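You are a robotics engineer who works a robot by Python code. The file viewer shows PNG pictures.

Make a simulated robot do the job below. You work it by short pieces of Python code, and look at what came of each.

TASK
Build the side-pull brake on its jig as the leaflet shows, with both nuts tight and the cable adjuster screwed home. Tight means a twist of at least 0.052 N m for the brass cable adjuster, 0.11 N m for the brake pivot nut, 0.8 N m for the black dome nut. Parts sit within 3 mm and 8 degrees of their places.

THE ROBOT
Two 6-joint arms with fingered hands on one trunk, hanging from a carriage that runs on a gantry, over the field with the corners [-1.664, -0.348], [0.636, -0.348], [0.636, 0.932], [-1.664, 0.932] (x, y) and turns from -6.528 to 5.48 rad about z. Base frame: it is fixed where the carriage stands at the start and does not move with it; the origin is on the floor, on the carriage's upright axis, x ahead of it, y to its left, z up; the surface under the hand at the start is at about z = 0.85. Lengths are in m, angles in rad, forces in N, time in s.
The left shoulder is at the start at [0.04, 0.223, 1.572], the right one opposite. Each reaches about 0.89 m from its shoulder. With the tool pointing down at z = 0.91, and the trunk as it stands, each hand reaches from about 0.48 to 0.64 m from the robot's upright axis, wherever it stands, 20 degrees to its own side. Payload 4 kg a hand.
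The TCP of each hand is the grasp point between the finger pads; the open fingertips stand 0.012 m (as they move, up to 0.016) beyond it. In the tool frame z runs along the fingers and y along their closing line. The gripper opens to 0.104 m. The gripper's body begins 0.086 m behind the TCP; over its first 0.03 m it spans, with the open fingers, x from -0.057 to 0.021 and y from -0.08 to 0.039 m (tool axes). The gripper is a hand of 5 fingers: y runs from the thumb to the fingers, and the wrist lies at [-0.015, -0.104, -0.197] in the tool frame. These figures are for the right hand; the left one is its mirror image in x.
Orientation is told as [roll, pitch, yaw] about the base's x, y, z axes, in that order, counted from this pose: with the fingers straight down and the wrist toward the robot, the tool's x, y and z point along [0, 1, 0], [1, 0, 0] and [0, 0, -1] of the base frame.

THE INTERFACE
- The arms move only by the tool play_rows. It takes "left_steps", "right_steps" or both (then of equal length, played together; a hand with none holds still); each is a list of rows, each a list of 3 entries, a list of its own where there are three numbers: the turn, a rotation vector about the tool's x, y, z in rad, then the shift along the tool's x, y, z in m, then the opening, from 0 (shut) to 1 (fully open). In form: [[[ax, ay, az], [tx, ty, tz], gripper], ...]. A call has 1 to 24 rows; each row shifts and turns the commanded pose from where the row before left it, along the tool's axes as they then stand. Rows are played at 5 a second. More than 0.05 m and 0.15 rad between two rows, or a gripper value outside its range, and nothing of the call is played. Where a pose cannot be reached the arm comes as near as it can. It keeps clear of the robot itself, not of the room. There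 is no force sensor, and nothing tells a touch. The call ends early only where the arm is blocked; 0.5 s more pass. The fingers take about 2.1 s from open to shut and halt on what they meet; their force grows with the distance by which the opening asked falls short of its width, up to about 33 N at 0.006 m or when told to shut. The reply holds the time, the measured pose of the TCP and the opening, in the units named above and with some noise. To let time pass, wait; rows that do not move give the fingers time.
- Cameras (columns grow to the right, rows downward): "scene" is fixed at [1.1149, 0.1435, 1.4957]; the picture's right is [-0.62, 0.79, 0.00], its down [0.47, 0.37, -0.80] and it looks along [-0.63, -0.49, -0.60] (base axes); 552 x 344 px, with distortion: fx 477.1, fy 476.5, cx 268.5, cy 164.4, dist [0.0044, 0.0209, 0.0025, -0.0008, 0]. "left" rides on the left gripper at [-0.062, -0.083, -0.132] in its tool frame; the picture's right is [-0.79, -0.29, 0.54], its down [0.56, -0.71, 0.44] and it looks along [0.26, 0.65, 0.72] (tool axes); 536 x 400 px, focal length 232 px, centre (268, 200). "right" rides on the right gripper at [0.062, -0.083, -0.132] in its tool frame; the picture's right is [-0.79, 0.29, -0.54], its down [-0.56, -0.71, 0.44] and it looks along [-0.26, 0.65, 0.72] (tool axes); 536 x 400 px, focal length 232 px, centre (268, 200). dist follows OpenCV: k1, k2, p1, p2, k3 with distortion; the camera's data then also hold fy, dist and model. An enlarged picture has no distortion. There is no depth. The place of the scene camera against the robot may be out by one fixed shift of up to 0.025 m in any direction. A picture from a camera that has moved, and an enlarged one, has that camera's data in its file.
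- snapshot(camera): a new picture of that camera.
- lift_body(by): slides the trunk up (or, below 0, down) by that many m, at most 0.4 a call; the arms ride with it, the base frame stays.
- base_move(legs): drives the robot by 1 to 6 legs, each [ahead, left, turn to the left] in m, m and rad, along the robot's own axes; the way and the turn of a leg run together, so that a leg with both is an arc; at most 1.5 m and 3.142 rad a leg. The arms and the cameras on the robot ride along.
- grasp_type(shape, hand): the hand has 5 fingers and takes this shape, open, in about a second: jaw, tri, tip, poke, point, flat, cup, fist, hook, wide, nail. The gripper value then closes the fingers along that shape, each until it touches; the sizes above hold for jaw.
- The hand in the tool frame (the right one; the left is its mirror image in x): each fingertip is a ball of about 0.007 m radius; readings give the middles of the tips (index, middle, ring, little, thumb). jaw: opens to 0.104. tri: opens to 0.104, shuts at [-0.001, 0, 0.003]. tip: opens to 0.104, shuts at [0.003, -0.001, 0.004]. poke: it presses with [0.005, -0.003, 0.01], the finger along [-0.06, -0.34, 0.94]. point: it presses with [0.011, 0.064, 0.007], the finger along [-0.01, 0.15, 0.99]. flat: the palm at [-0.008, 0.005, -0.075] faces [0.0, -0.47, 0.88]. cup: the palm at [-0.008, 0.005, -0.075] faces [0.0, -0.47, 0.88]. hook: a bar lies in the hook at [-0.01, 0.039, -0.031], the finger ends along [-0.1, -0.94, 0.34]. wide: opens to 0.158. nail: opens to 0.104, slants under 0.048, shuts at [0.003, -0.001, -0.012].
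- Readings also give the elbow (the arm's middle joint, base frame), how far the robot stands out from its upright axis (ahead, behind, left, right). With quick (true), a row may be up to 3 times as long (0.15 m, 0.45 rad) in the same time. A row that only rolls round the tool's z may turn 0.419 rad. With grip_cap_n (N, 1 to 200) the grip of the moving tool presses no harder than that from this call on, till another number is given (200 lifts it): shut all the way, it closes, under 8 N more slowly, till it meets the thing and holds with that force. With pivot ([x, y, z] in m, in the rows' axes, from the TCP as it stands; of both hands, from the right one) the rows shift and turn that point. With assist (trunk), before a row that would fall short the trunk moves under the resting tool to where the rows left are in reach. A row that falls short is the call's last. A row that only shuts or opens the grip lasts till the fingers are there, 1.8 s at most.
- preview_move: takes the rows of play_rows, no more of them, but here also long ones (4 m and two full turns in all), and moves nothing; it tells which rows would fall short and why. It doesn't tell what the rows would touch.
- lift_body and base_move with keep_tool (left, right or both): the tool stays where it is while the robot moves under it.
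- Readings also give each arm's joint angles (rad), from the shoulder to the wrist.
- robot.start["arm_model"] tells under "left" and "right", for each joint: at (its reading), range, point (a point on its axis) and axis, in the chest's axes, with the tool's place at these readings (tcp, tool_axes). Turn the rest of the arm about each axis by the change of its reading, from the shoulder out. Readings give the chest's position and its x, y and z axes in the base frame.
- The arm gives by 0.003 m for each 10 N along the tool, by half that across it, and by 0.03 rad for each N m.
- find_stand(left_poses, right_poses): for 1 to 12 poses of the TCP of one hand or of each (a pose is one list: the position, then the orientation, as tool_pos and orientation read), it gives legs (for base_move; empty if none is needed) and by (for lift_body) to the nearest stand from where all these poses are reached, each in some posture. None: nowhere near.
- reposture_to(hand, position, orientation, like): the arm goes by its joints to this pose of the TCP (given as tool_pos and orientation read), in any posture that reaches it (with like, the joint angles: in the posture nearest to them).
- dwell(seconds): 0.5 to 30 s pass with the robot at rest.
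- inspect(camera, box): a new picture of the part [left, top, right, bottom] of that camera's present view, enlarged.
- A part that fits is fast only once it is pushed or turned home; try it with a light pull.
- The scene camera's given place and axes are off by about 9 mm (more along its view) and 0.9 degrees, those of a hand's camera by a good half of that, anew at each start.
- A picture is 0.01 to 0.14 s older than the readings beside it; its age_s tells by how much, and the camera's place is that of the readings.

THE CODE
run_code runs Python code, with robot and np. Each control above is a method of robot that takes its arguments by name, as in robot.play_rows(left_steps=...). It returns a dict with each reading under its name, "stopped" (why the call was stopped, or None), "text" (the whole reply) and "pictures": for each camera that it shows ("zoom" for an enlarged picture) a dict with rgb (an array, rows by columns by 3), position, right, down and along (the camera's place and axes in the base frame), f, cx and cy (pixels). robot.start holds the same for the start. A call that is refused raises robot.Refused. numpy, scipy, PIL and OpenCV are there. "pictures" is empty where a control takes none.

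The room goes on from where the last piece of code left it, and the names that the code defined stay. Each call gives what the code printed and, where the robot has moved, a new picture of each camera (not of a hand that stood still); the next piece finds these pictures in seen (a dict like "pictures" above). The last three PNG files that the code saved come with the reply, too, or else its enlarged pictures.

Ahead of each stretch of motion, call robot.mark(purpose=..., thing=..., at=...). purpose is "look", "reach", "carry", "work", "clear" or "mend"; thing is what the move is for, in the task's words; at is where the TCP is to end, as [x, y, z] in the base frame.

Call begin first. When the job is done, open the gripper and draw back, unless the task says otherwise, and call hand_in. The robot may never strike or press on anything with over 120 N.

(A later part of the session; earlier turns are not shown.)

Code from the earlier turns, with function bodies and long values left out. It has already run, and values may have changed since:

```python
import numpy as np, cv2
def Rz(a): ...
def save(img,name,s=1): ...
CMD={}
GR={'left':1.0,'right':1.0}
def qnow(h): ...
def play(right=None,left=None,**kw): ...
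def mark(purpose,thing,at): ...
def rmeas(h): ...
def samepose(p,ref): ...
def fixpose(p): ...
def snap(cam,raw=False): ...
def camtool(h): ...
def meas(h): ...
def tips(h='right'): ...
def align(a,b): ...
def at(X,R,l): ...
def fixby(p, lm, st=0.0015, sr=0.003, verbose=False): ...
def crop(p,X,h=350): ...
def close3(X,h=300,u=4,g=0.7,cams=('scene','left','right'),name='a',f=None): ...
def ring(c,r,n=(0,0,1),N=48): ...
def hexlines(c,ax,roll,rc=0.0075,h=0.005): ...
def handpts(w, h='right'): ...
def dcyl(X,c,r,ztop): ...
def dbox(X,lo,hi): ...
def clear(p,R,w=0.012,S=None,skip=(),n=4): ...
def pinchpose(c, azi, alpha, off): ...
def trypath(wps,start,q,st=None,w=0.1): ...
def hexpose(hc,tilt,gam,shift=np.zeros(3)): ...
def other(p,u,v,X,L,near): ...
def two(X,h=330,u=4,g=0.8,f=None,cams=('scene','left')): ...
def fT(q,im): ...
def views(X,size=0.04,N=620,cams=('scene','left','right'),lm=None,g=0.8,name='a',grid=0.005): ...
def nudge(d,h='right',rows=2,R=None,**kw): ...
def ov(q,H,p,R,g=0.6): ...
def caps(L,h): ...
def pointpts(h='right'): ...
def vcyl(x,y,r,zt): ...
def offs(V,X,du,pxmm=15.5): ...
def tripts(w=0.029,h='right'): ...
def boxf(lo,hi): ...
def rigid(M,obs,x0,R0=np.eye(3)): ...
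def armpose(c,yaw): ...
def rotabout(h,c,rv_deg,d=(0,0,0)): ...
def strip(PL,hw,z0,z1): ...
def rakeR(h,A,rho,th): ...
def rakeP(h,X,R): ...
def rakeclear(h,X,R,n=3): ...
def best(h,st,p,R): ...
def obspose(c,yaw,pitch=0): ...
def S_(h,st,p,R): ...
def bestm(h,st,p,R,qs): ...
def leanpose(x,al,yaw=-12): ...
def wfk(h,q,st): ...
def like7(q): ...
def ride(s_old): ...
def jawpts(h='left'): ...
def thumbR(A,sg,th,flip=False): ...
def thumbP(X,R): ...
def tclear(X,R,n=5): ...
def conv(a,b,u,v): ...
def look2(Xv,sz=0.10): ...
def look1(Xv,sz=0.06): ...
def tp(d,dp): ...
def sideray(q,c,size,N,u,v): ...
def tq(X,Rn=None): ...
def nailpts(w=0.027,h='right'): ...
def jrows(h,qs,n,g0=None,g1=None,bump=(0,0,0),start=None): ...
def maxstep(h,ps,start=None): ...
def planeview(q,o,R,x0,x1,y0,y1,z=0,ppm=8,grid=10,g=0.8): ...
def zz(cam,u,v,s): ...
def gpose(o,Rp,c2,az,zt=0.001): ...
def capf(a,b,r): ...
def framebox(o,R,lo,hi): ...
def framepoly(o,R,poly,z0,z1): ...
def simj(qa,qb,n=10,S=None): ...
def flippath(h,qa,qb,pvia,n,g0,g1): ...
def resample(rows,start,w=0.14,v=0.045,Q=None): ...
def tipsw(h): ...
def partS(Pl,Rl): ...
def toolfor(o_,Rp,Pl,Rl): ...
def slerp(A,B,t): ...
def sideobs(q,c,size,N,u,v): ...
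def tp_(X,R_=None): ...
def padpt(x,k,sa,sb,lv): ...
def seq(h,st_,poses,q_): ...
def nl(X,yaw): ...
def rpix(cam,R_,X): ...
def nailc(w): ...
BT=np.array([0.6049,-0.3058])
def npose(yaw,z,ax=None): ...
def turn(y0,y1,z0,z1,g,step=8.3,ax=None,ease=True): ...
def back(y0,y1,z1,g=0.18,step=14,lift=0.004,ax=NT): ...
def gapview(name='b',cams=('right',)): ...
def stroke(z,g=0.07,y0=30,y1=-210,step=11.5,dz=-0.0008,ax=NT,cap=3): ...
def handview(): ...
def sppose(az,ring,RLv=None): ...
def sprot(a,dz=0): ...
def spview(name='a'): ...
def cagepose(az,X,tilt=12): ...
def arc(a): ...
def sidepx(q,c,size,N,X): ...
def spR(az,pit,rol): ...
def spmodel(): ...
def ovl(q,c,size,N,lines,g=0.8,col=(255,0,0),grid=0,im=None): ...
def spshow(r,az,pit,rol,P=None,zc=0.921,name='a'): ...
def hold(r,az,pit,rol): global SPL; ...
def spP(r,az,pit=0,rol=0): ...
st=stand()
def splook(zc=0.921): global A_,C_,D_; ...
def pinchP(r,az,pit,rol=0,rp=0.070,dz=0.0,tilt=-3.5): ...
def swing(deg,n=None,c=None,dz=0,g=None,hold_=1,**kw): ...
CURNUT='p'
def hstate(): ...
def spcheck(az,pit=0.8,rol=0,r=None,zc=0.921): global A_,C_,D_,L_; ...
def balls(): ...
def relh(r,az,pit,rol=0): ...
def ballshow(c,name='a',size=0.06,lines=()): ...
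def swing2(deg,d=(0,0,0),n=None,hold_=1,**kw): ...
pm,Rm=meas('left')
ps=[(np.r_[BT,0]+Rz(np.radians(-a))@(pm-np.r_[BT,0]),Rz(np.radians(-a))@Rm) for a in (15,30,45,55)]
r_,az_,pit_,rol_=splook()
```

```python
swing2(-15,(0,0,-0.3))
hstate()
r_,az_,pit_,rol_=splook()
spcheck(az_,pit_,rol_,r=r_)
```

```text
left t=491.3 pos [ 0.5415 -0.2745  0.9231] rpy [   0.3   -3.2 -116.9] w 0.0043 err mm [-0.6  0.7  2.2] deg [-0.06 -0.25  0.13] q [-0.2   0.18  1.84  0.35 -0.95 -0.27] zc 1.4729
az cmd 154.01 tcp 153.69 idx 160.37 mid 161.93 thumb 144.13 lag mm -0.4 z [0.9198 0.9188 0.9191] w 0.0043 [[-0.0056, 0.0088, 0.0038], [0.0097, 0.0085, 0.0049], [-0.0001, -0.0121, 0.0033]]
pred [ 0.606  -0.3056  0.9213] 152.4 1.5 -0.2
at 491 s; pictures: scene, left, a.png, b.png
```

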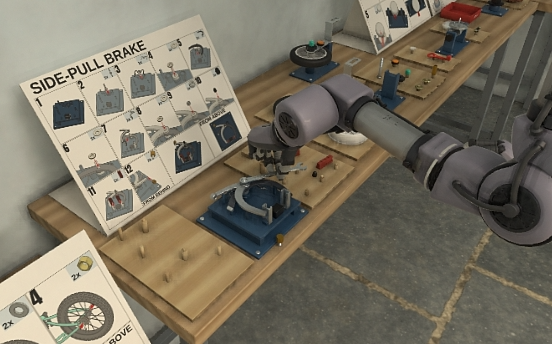

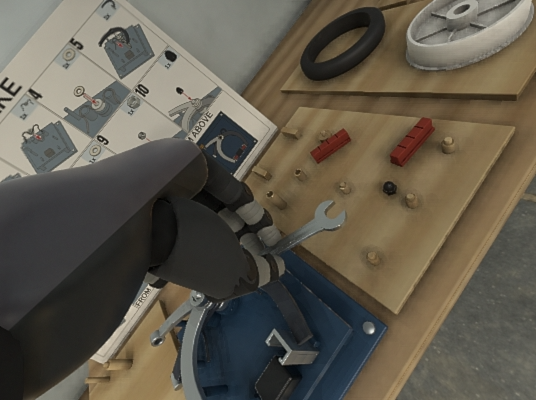

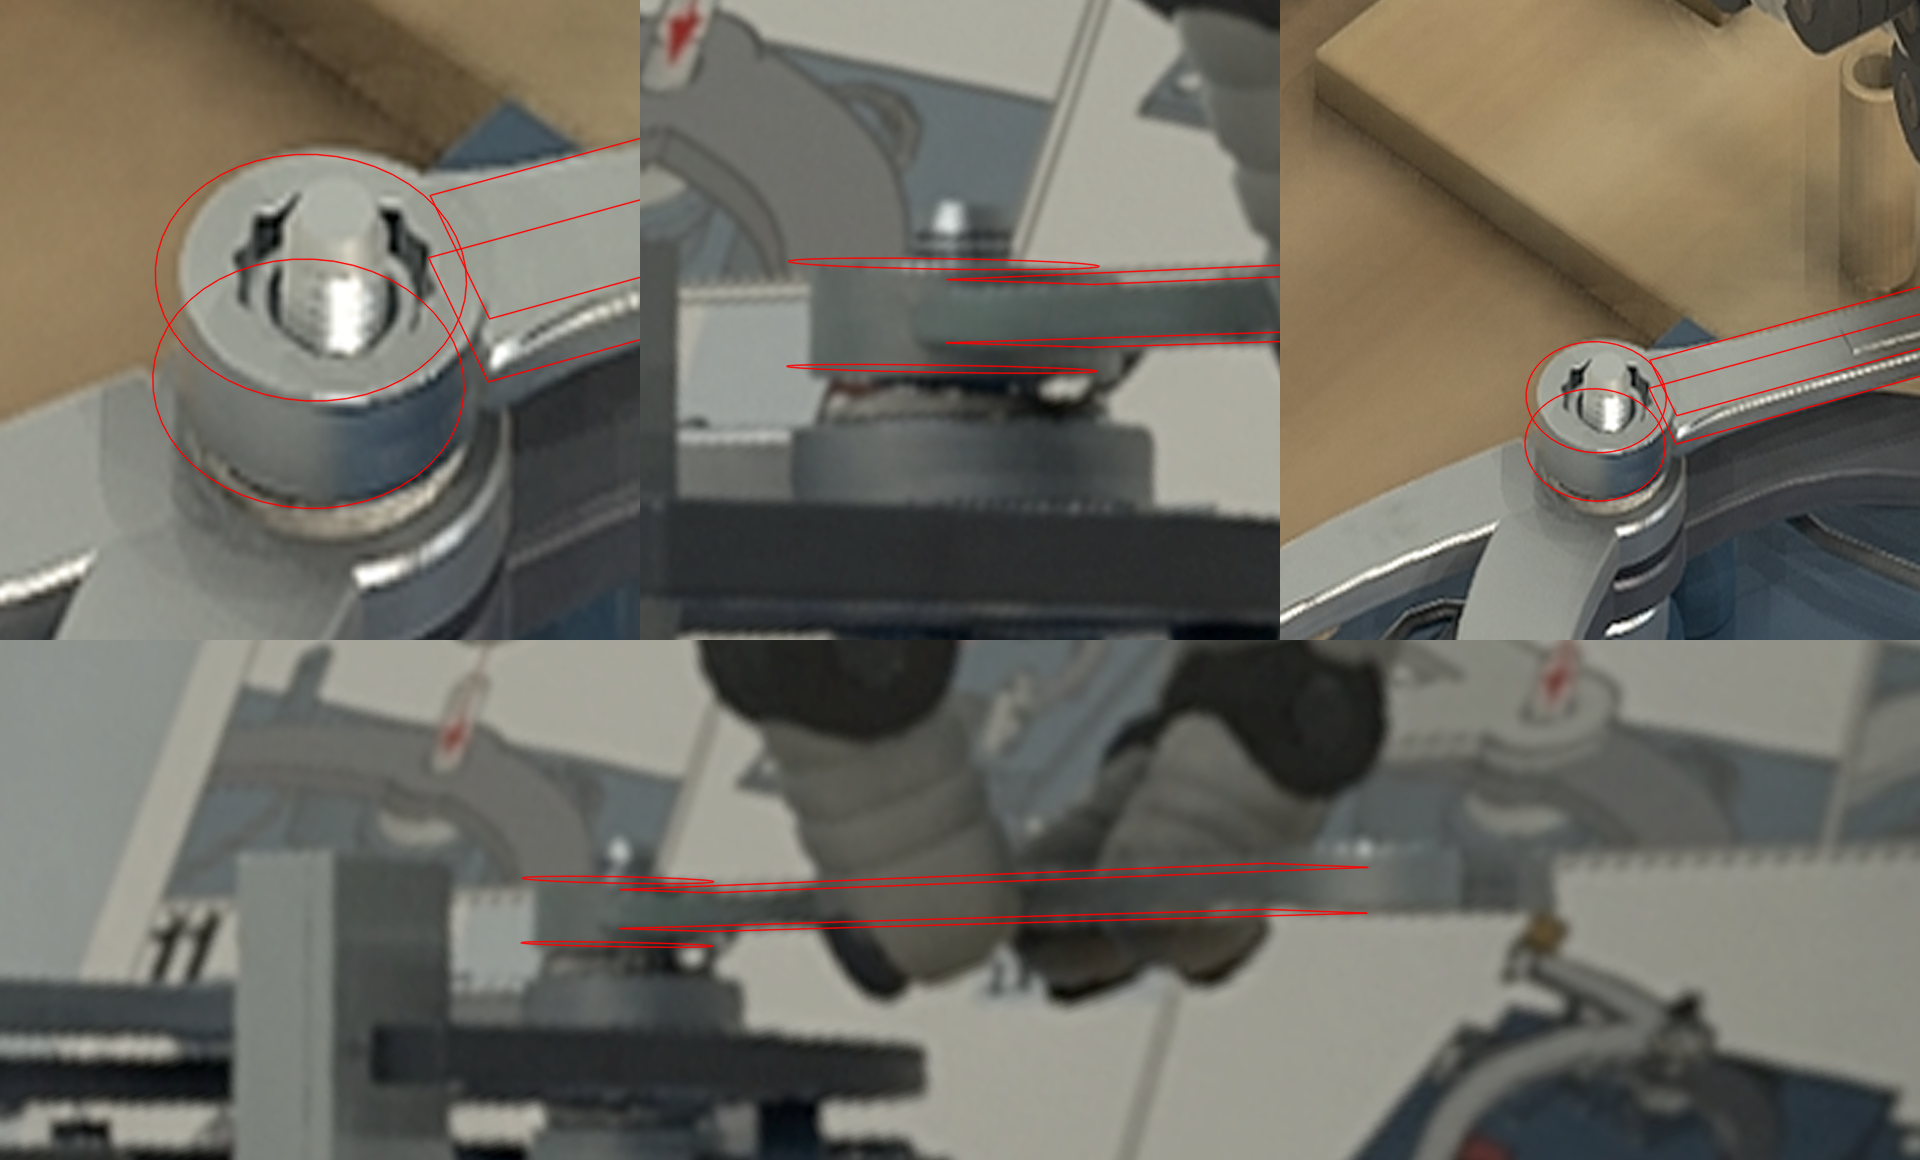

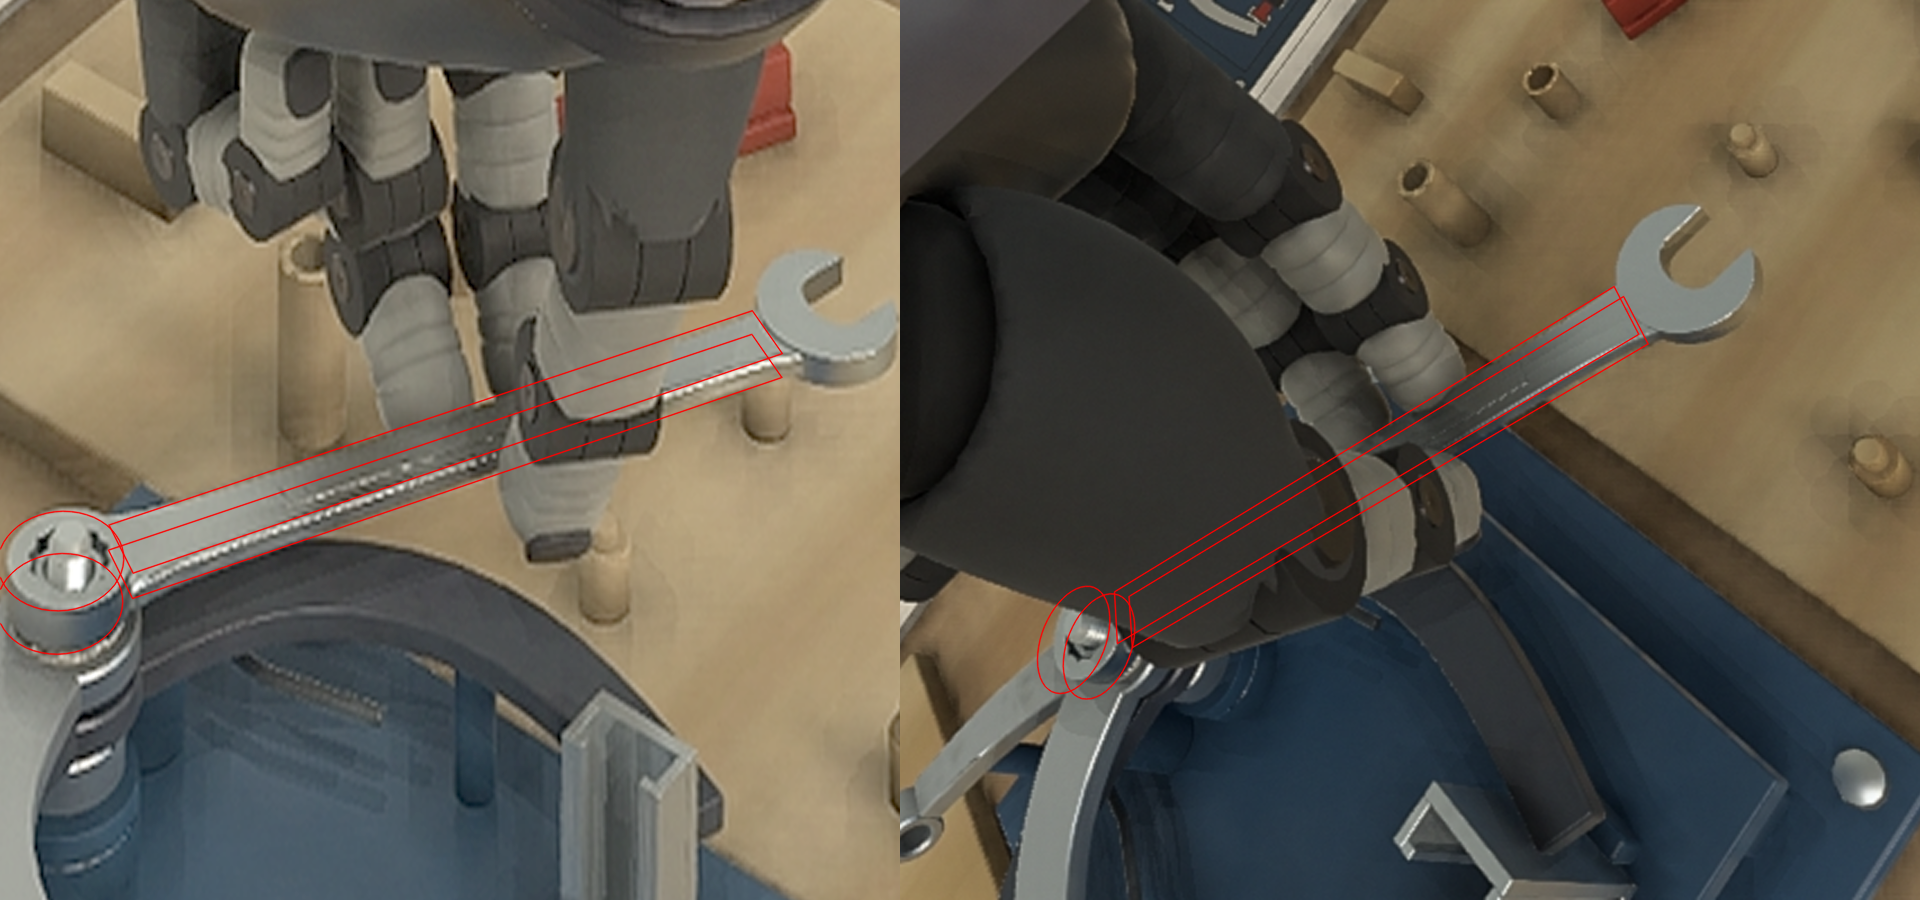

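```python
def headpx():
    q_=robot.inspect(camera='left',box=[280,175,380,250])['pictures']['zoom']['rgb']; return q_
H0=headpx()
swing2(-6,(0.4,-0.3,0))
hstate()
H1=headpx()
r_,az_,pit_,rol_=splook()
spcheck(az_,pit_,rol_,r=r_)
save(np.hstack([H0,H1,(H0//2+H1//2)]),'c')
```

```text
left t=492.1 pos [ 0.5447 -0.2682  0.9236] rpy [   0.3   -3.1 -122.9] w 0.0043 err mm [-1.4  0.9  2.7] deg [ 0.04 -0.21  0.06] q [-0.22  0.23  1.86  0.46 -0.97 -0.38] zc 1.4729
az cmd 148.05 tcp 148.0 idx 154.62 mid 157.65 thumb 138.47 lag mm -0.06 z [0.9203 0.9192 0.9197] w 0.0043 [[-0.0056, 0.0088, 0.0038], [0.0099, 0.01, 0.005], [-0.0001, -0.0121, 0.0033]]
pred [ 0.6055 -0.306   0.9217] 146.4 1.4 -0.3
at 492 s; pictures: scene, left, a.png, b.png, c.png
```

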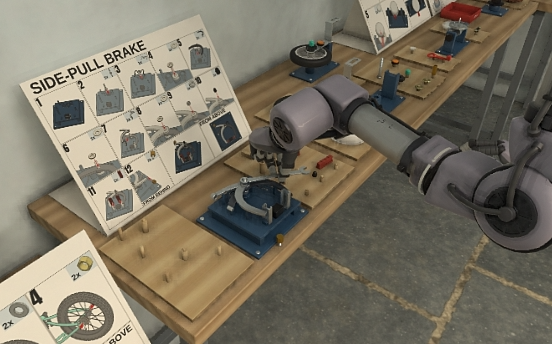

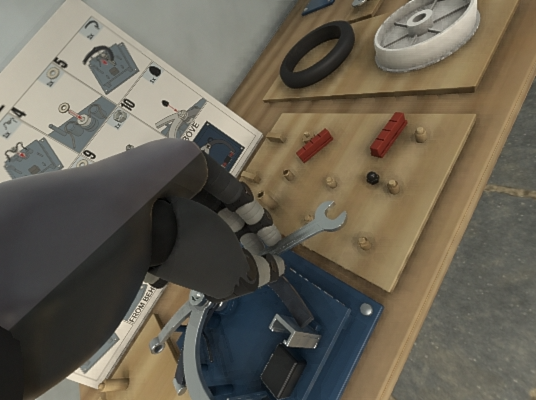

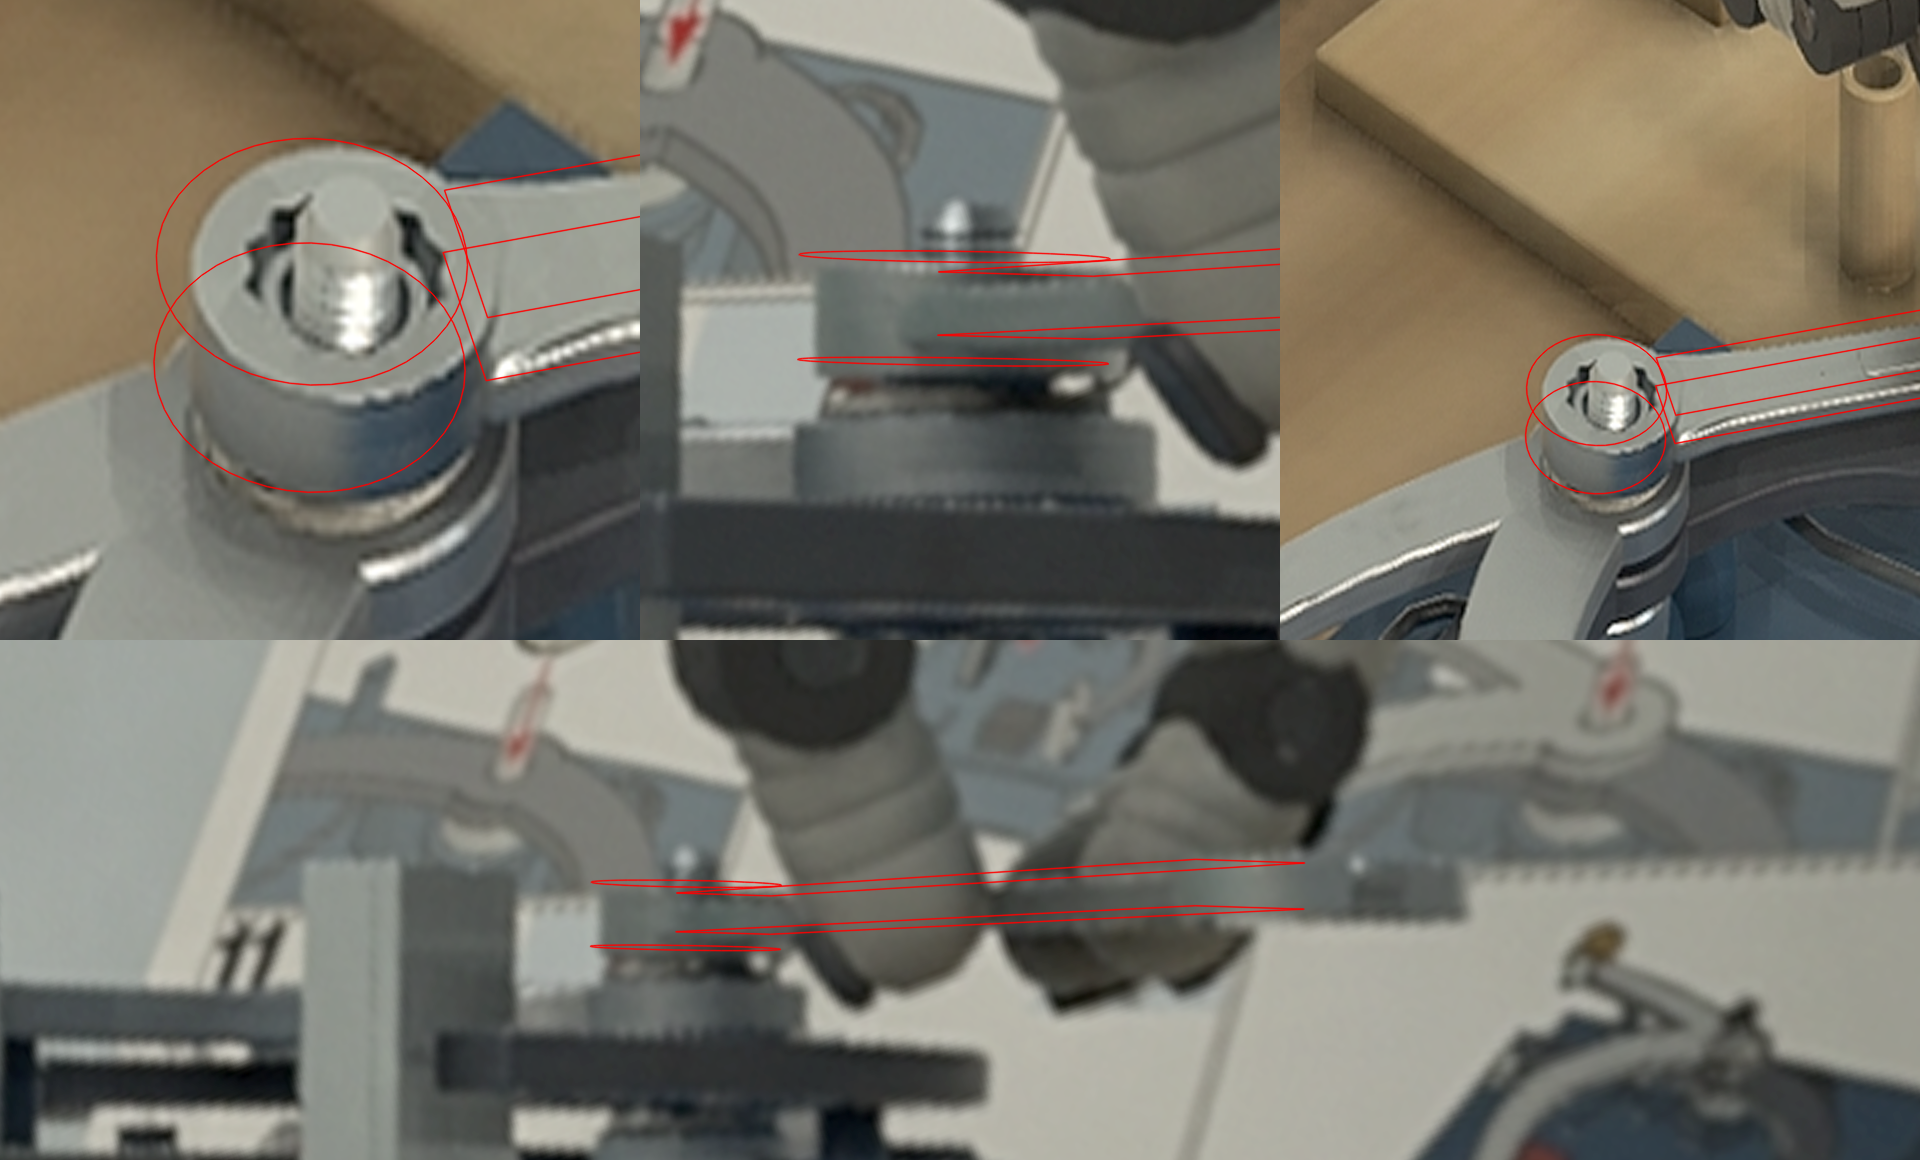

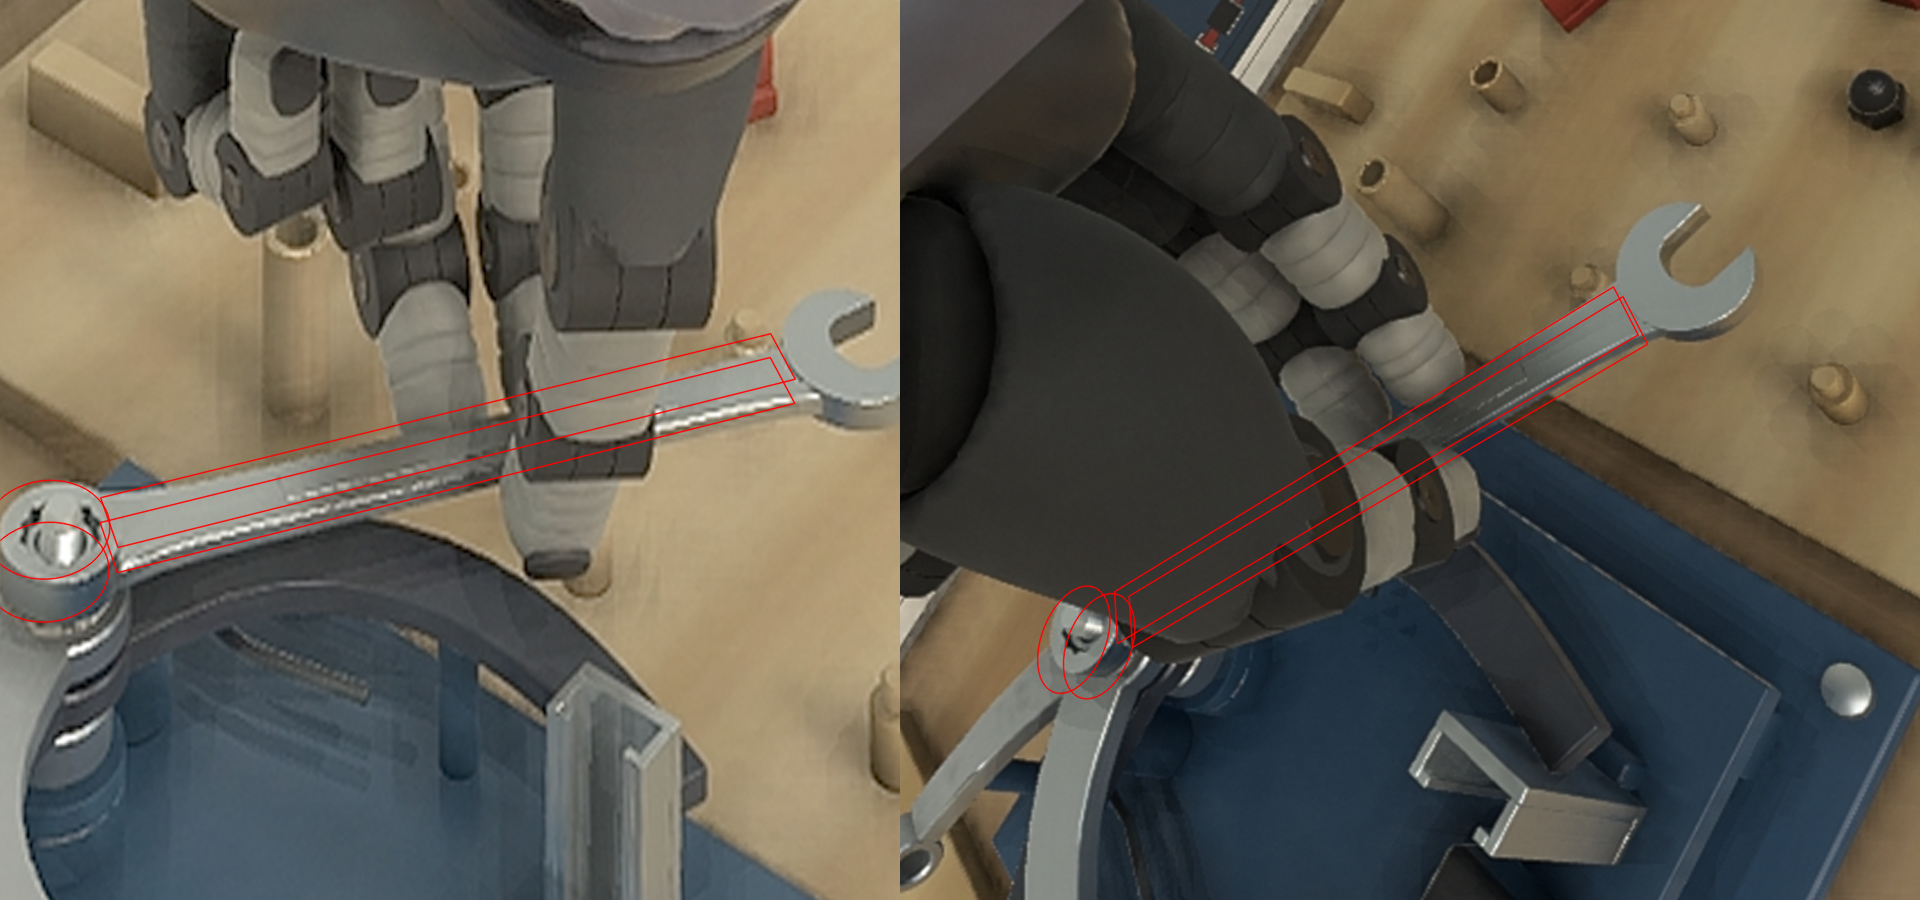

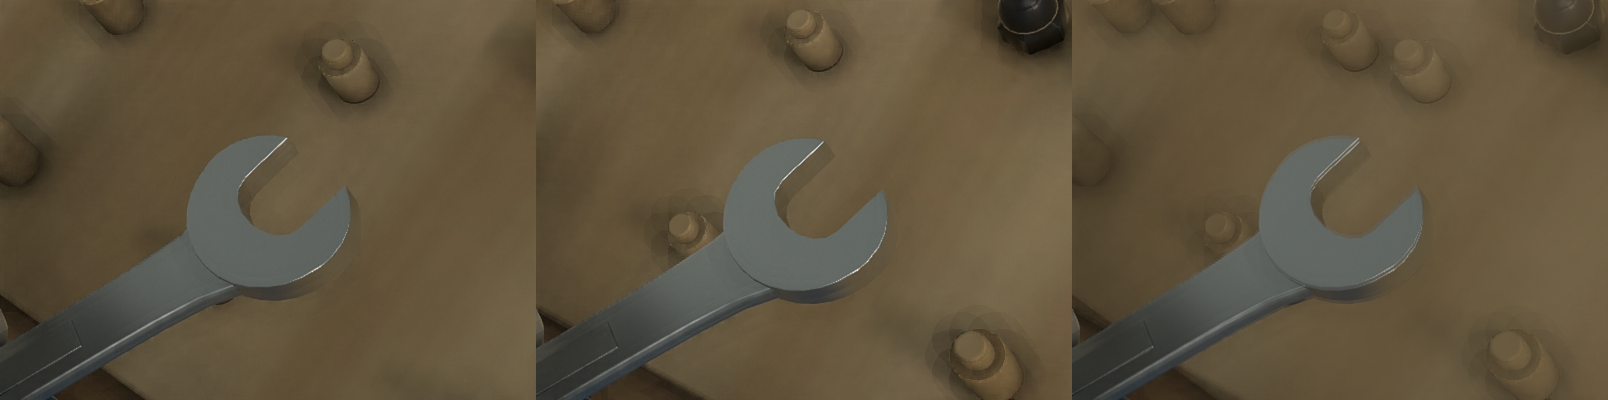

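```python
swing2(-11,(1.0,-0.9,-0.2))
hstate()
H2=headpx()
r_,az_,pit_,rol_=splook()
save(np.hstack([H1,H2,(H2//2+H1//2)]),'c')
```

```text
left t=493.2 pos [ 0.5537 -0.2587  0.9231] rpy [  -0.    -3.1 -133.7] w 0.0043 err mm [-1.4  0.7  2.4] deg [ 0.2  -0.06  0.3 ] q [-0.22  0.34  1.85  0.68 -1.01 -0.57] zc 1.4729
az cmd 137.03 tcp 137.38 idx 144.11 mid 145.59 thumb 127.65 lag mm 0.42 z [0.9198 0.9188 0.9192] w 0.0043 [[-0.0056, 0.0088, 0.0038], [0.0099, 0.0082, 0.0048], [-0.0001, -0.0121, 0.0033]]
pred [ 0.6064 -0.3072  0.9208] 135.6 1.2 -0.3
at 493 s; pictures: scene, left, a.png, c.png
```

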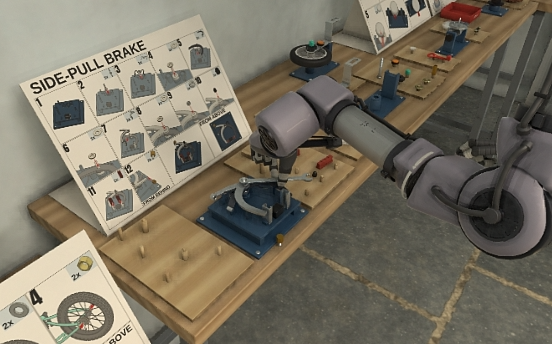

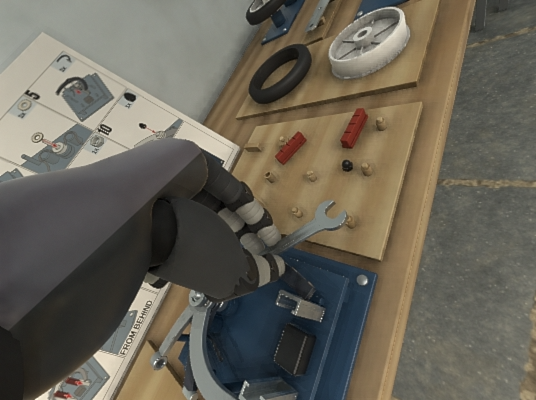

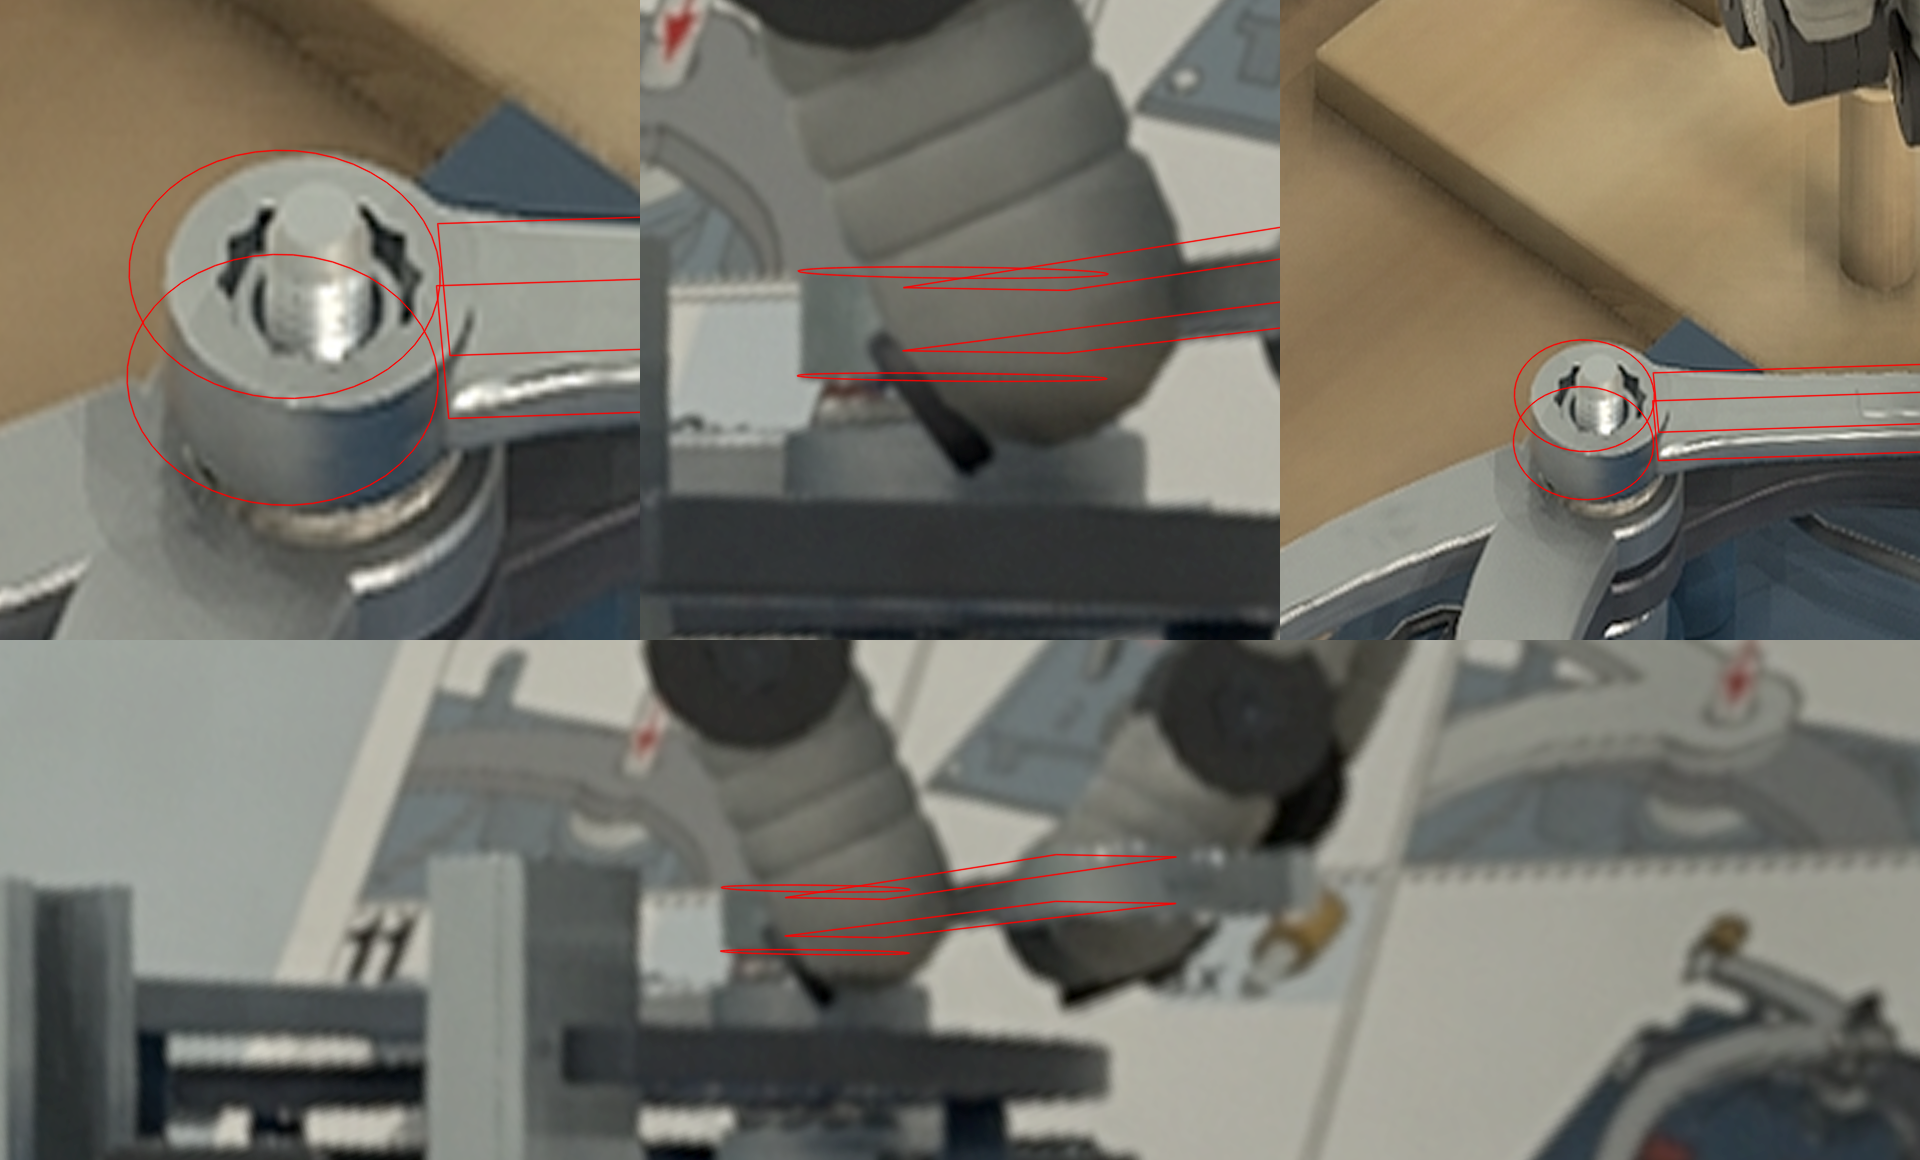

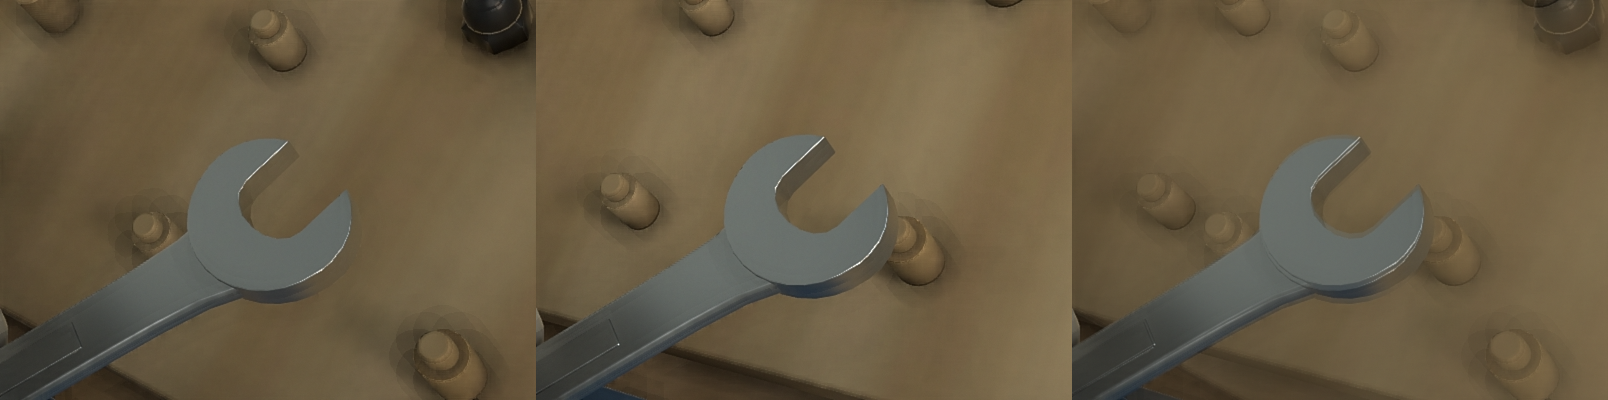

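```python
p,R=CMD['left']; c=np.r_[BT,0]; P_end=(p.copy(),R.copy())
def rz(p,R,deg,d=(0,0,0)): Q=Rz(np.radians(deg)); return c+Q@(p-c)+np.array(d)*0.001,Q@R
rows=[(*rz(p,R,2.0),0.0),(*rz(p,R,3.5,(0,0,1.5)),0.0),(*rz(p,R,3.5,(0,0,4.5)),0.0),(*rz(p,R,3.5,(0,0,7.0)),0.0),(*rz(p,R,3.5,(0,0,7.0)),0.0)]
mark('work','brake pivot nut',rows[-1][0]); play(left=rows)
hstate()
r_,az_,pit_,rol_=splook()
save(gapview(cams=('right','scene')),'b')
```

```text
left t=494.6 pos [ 0.5507 -0.2624  0.9312] rpy [   0.4   -3.  -130.2] w 0.0 err mm [-1.7  0.2  3.5] deg [-0.01 -0.36  0.3 ] q [-0.22  0.31  1.88  0.61 -1.   -0.49] zc 1.4729
az cmd 140.53 tcp 141.31 idx 144.57 mid 144.22 thumb 136.97 lag mm 0.93 z [0.9277 0.9284 0.9288] w 0.0 [[-0.0063, 0.0043, 0.0037], [0.0101, 0.0026, 0.003], [-0.0003, -0.0054, 0.0021]]
pred [ 0.6062 -0.3076  0.9294] 139.1 1.5 -0.4
at 495 s; pictures: scene, left, a.png, b.png
```

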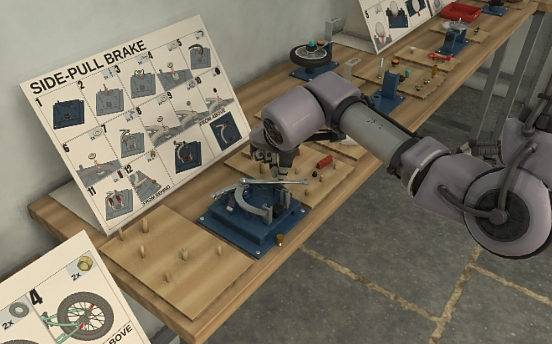

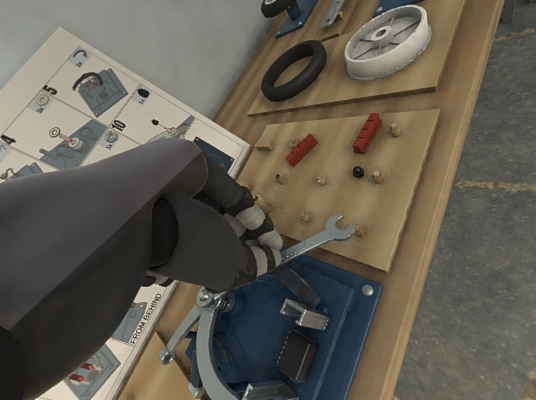

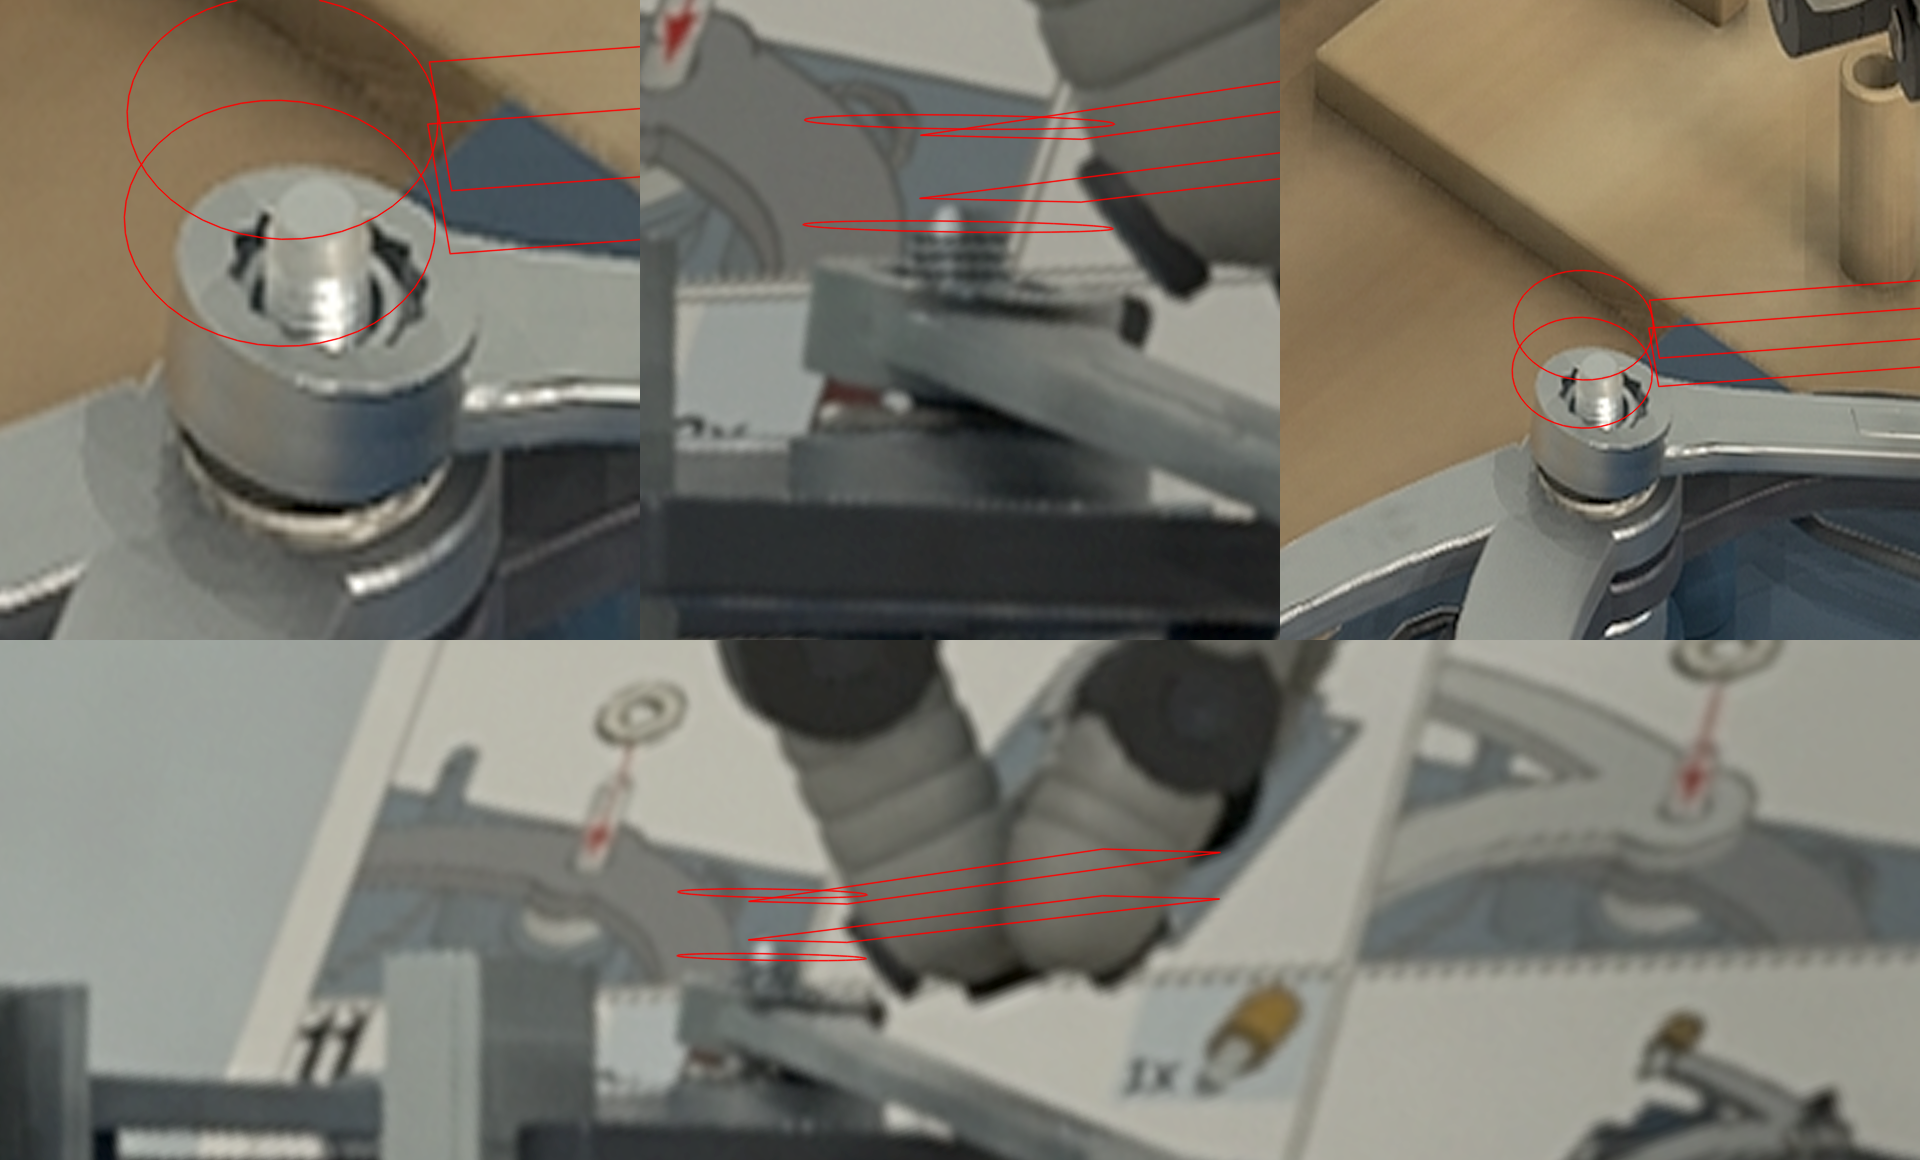

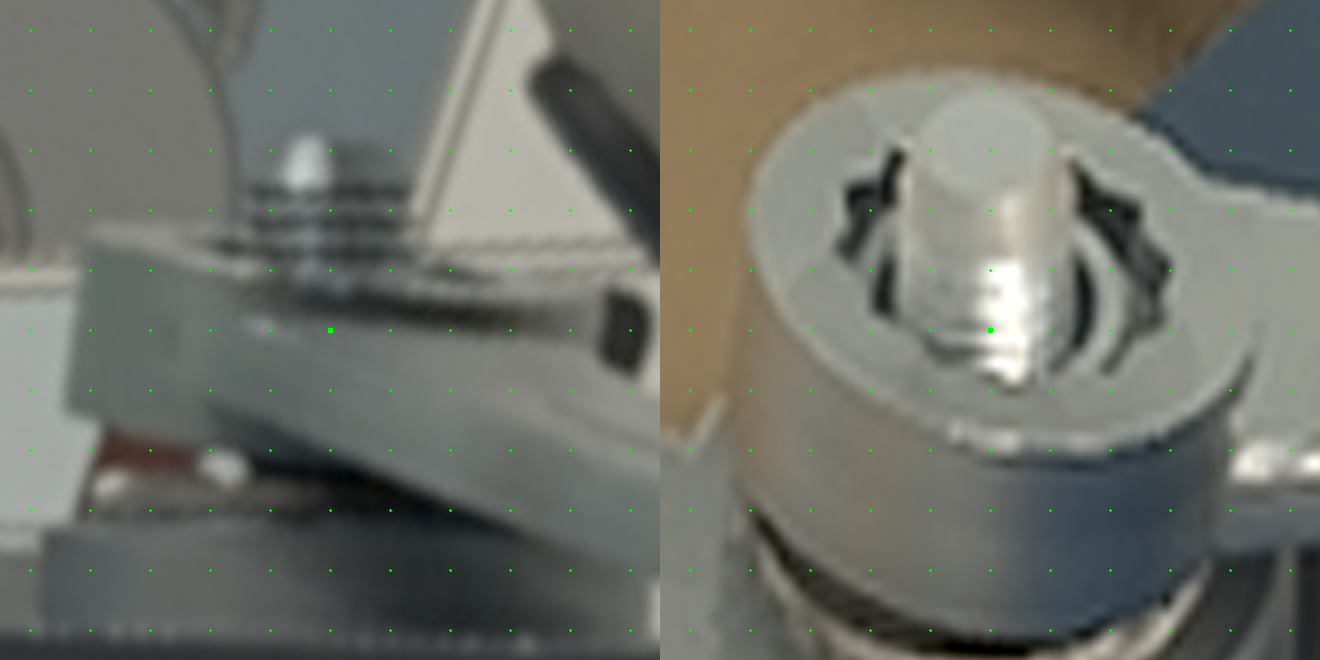

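```python
rh=np.array([0.6049,-0.3056,0.9200])
spcheck(138.5,8.5,0,r=rh)
q=qnow('left')
for rp in (0.026,0.030,0.035,0.040,0.046,0.075,0.08,0.085,0.09,0.095):
    pp=pinchP(rh,138.5,8.5,rp=rp,dz=-0.001,tilt=-3.5); m,qq=seq('left',st,[pp],q)[0]
    print(rp,round(m,2),clear(*pp,S=tripts(0.016,'left'),skip=('spanner',),n=3),clear(*pp,S=tripts(0.007,'left'),skip=('spanner',),n=1))
```

```text
0.026 0.5 [(-1.5, 'darkarm', 0), (7.4, 'silver', 13), (8.2, 'postR', 13)] [(-1.7, 'darkarm', 0)]
0.03 0.49 [(-2.1, 'darkarm', 0), (7.8, 'postR', 13), (10.5, 'silver', 13)] [(-2.3, 'darkarm', 0)]
0.035 0.48 [(-2.2, 'darkarm', 0), (8.7, 'postR', 13), (14.9, 'silver', 13)] [(-3.0, 'darkarm', 0)]
0.04 0.47 [(-1.7, 'darkarm', 0), (10.9, 'postR', 13), (12.2, 'pinD', 0)] [(-3.8, 'darkarm', 0)]
0.046 0.45 [(-2.0, 'darkarm', 13), (9.1, 'pinD', 26), (13.2, 'holderR', 29)] [(-4.0, 'darkarm', 0)]
0.075 0.38 [(-7.4, 'darkarm', 26), (6.2, 'holderR', 29), (10.4, 'pinD', 13)] [(-4.8, 'darkarm', 26)]
0.08 0.36 [(-3.3, 'darkarm', 26), (9.5, 'holderR', 29), (12.6, 'pinD', 13)] [(-0.7, 'darkarm', 26)]
0.085 0.35 [(1.1, 'darkarm', 27), (13.1, 'holderR', 29), (15.2, 'plate', 26)] [(2.9, 'darkarm', 27)]
0.09 0.33 [(5.3, 'darkarm', 27), (14.7, 'plate', 26), (16.7, 'holderR', 29)] [(7.1, 'darkarm', 27)]
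0.095 0.32 [(9.7, 'darkarm', 27), (14.7, 'plate', 26), (18.8, 'rails', 26)] [(11.5, 'darkarm', 27)]
at 495 s; pictures: a.png, b.png
```

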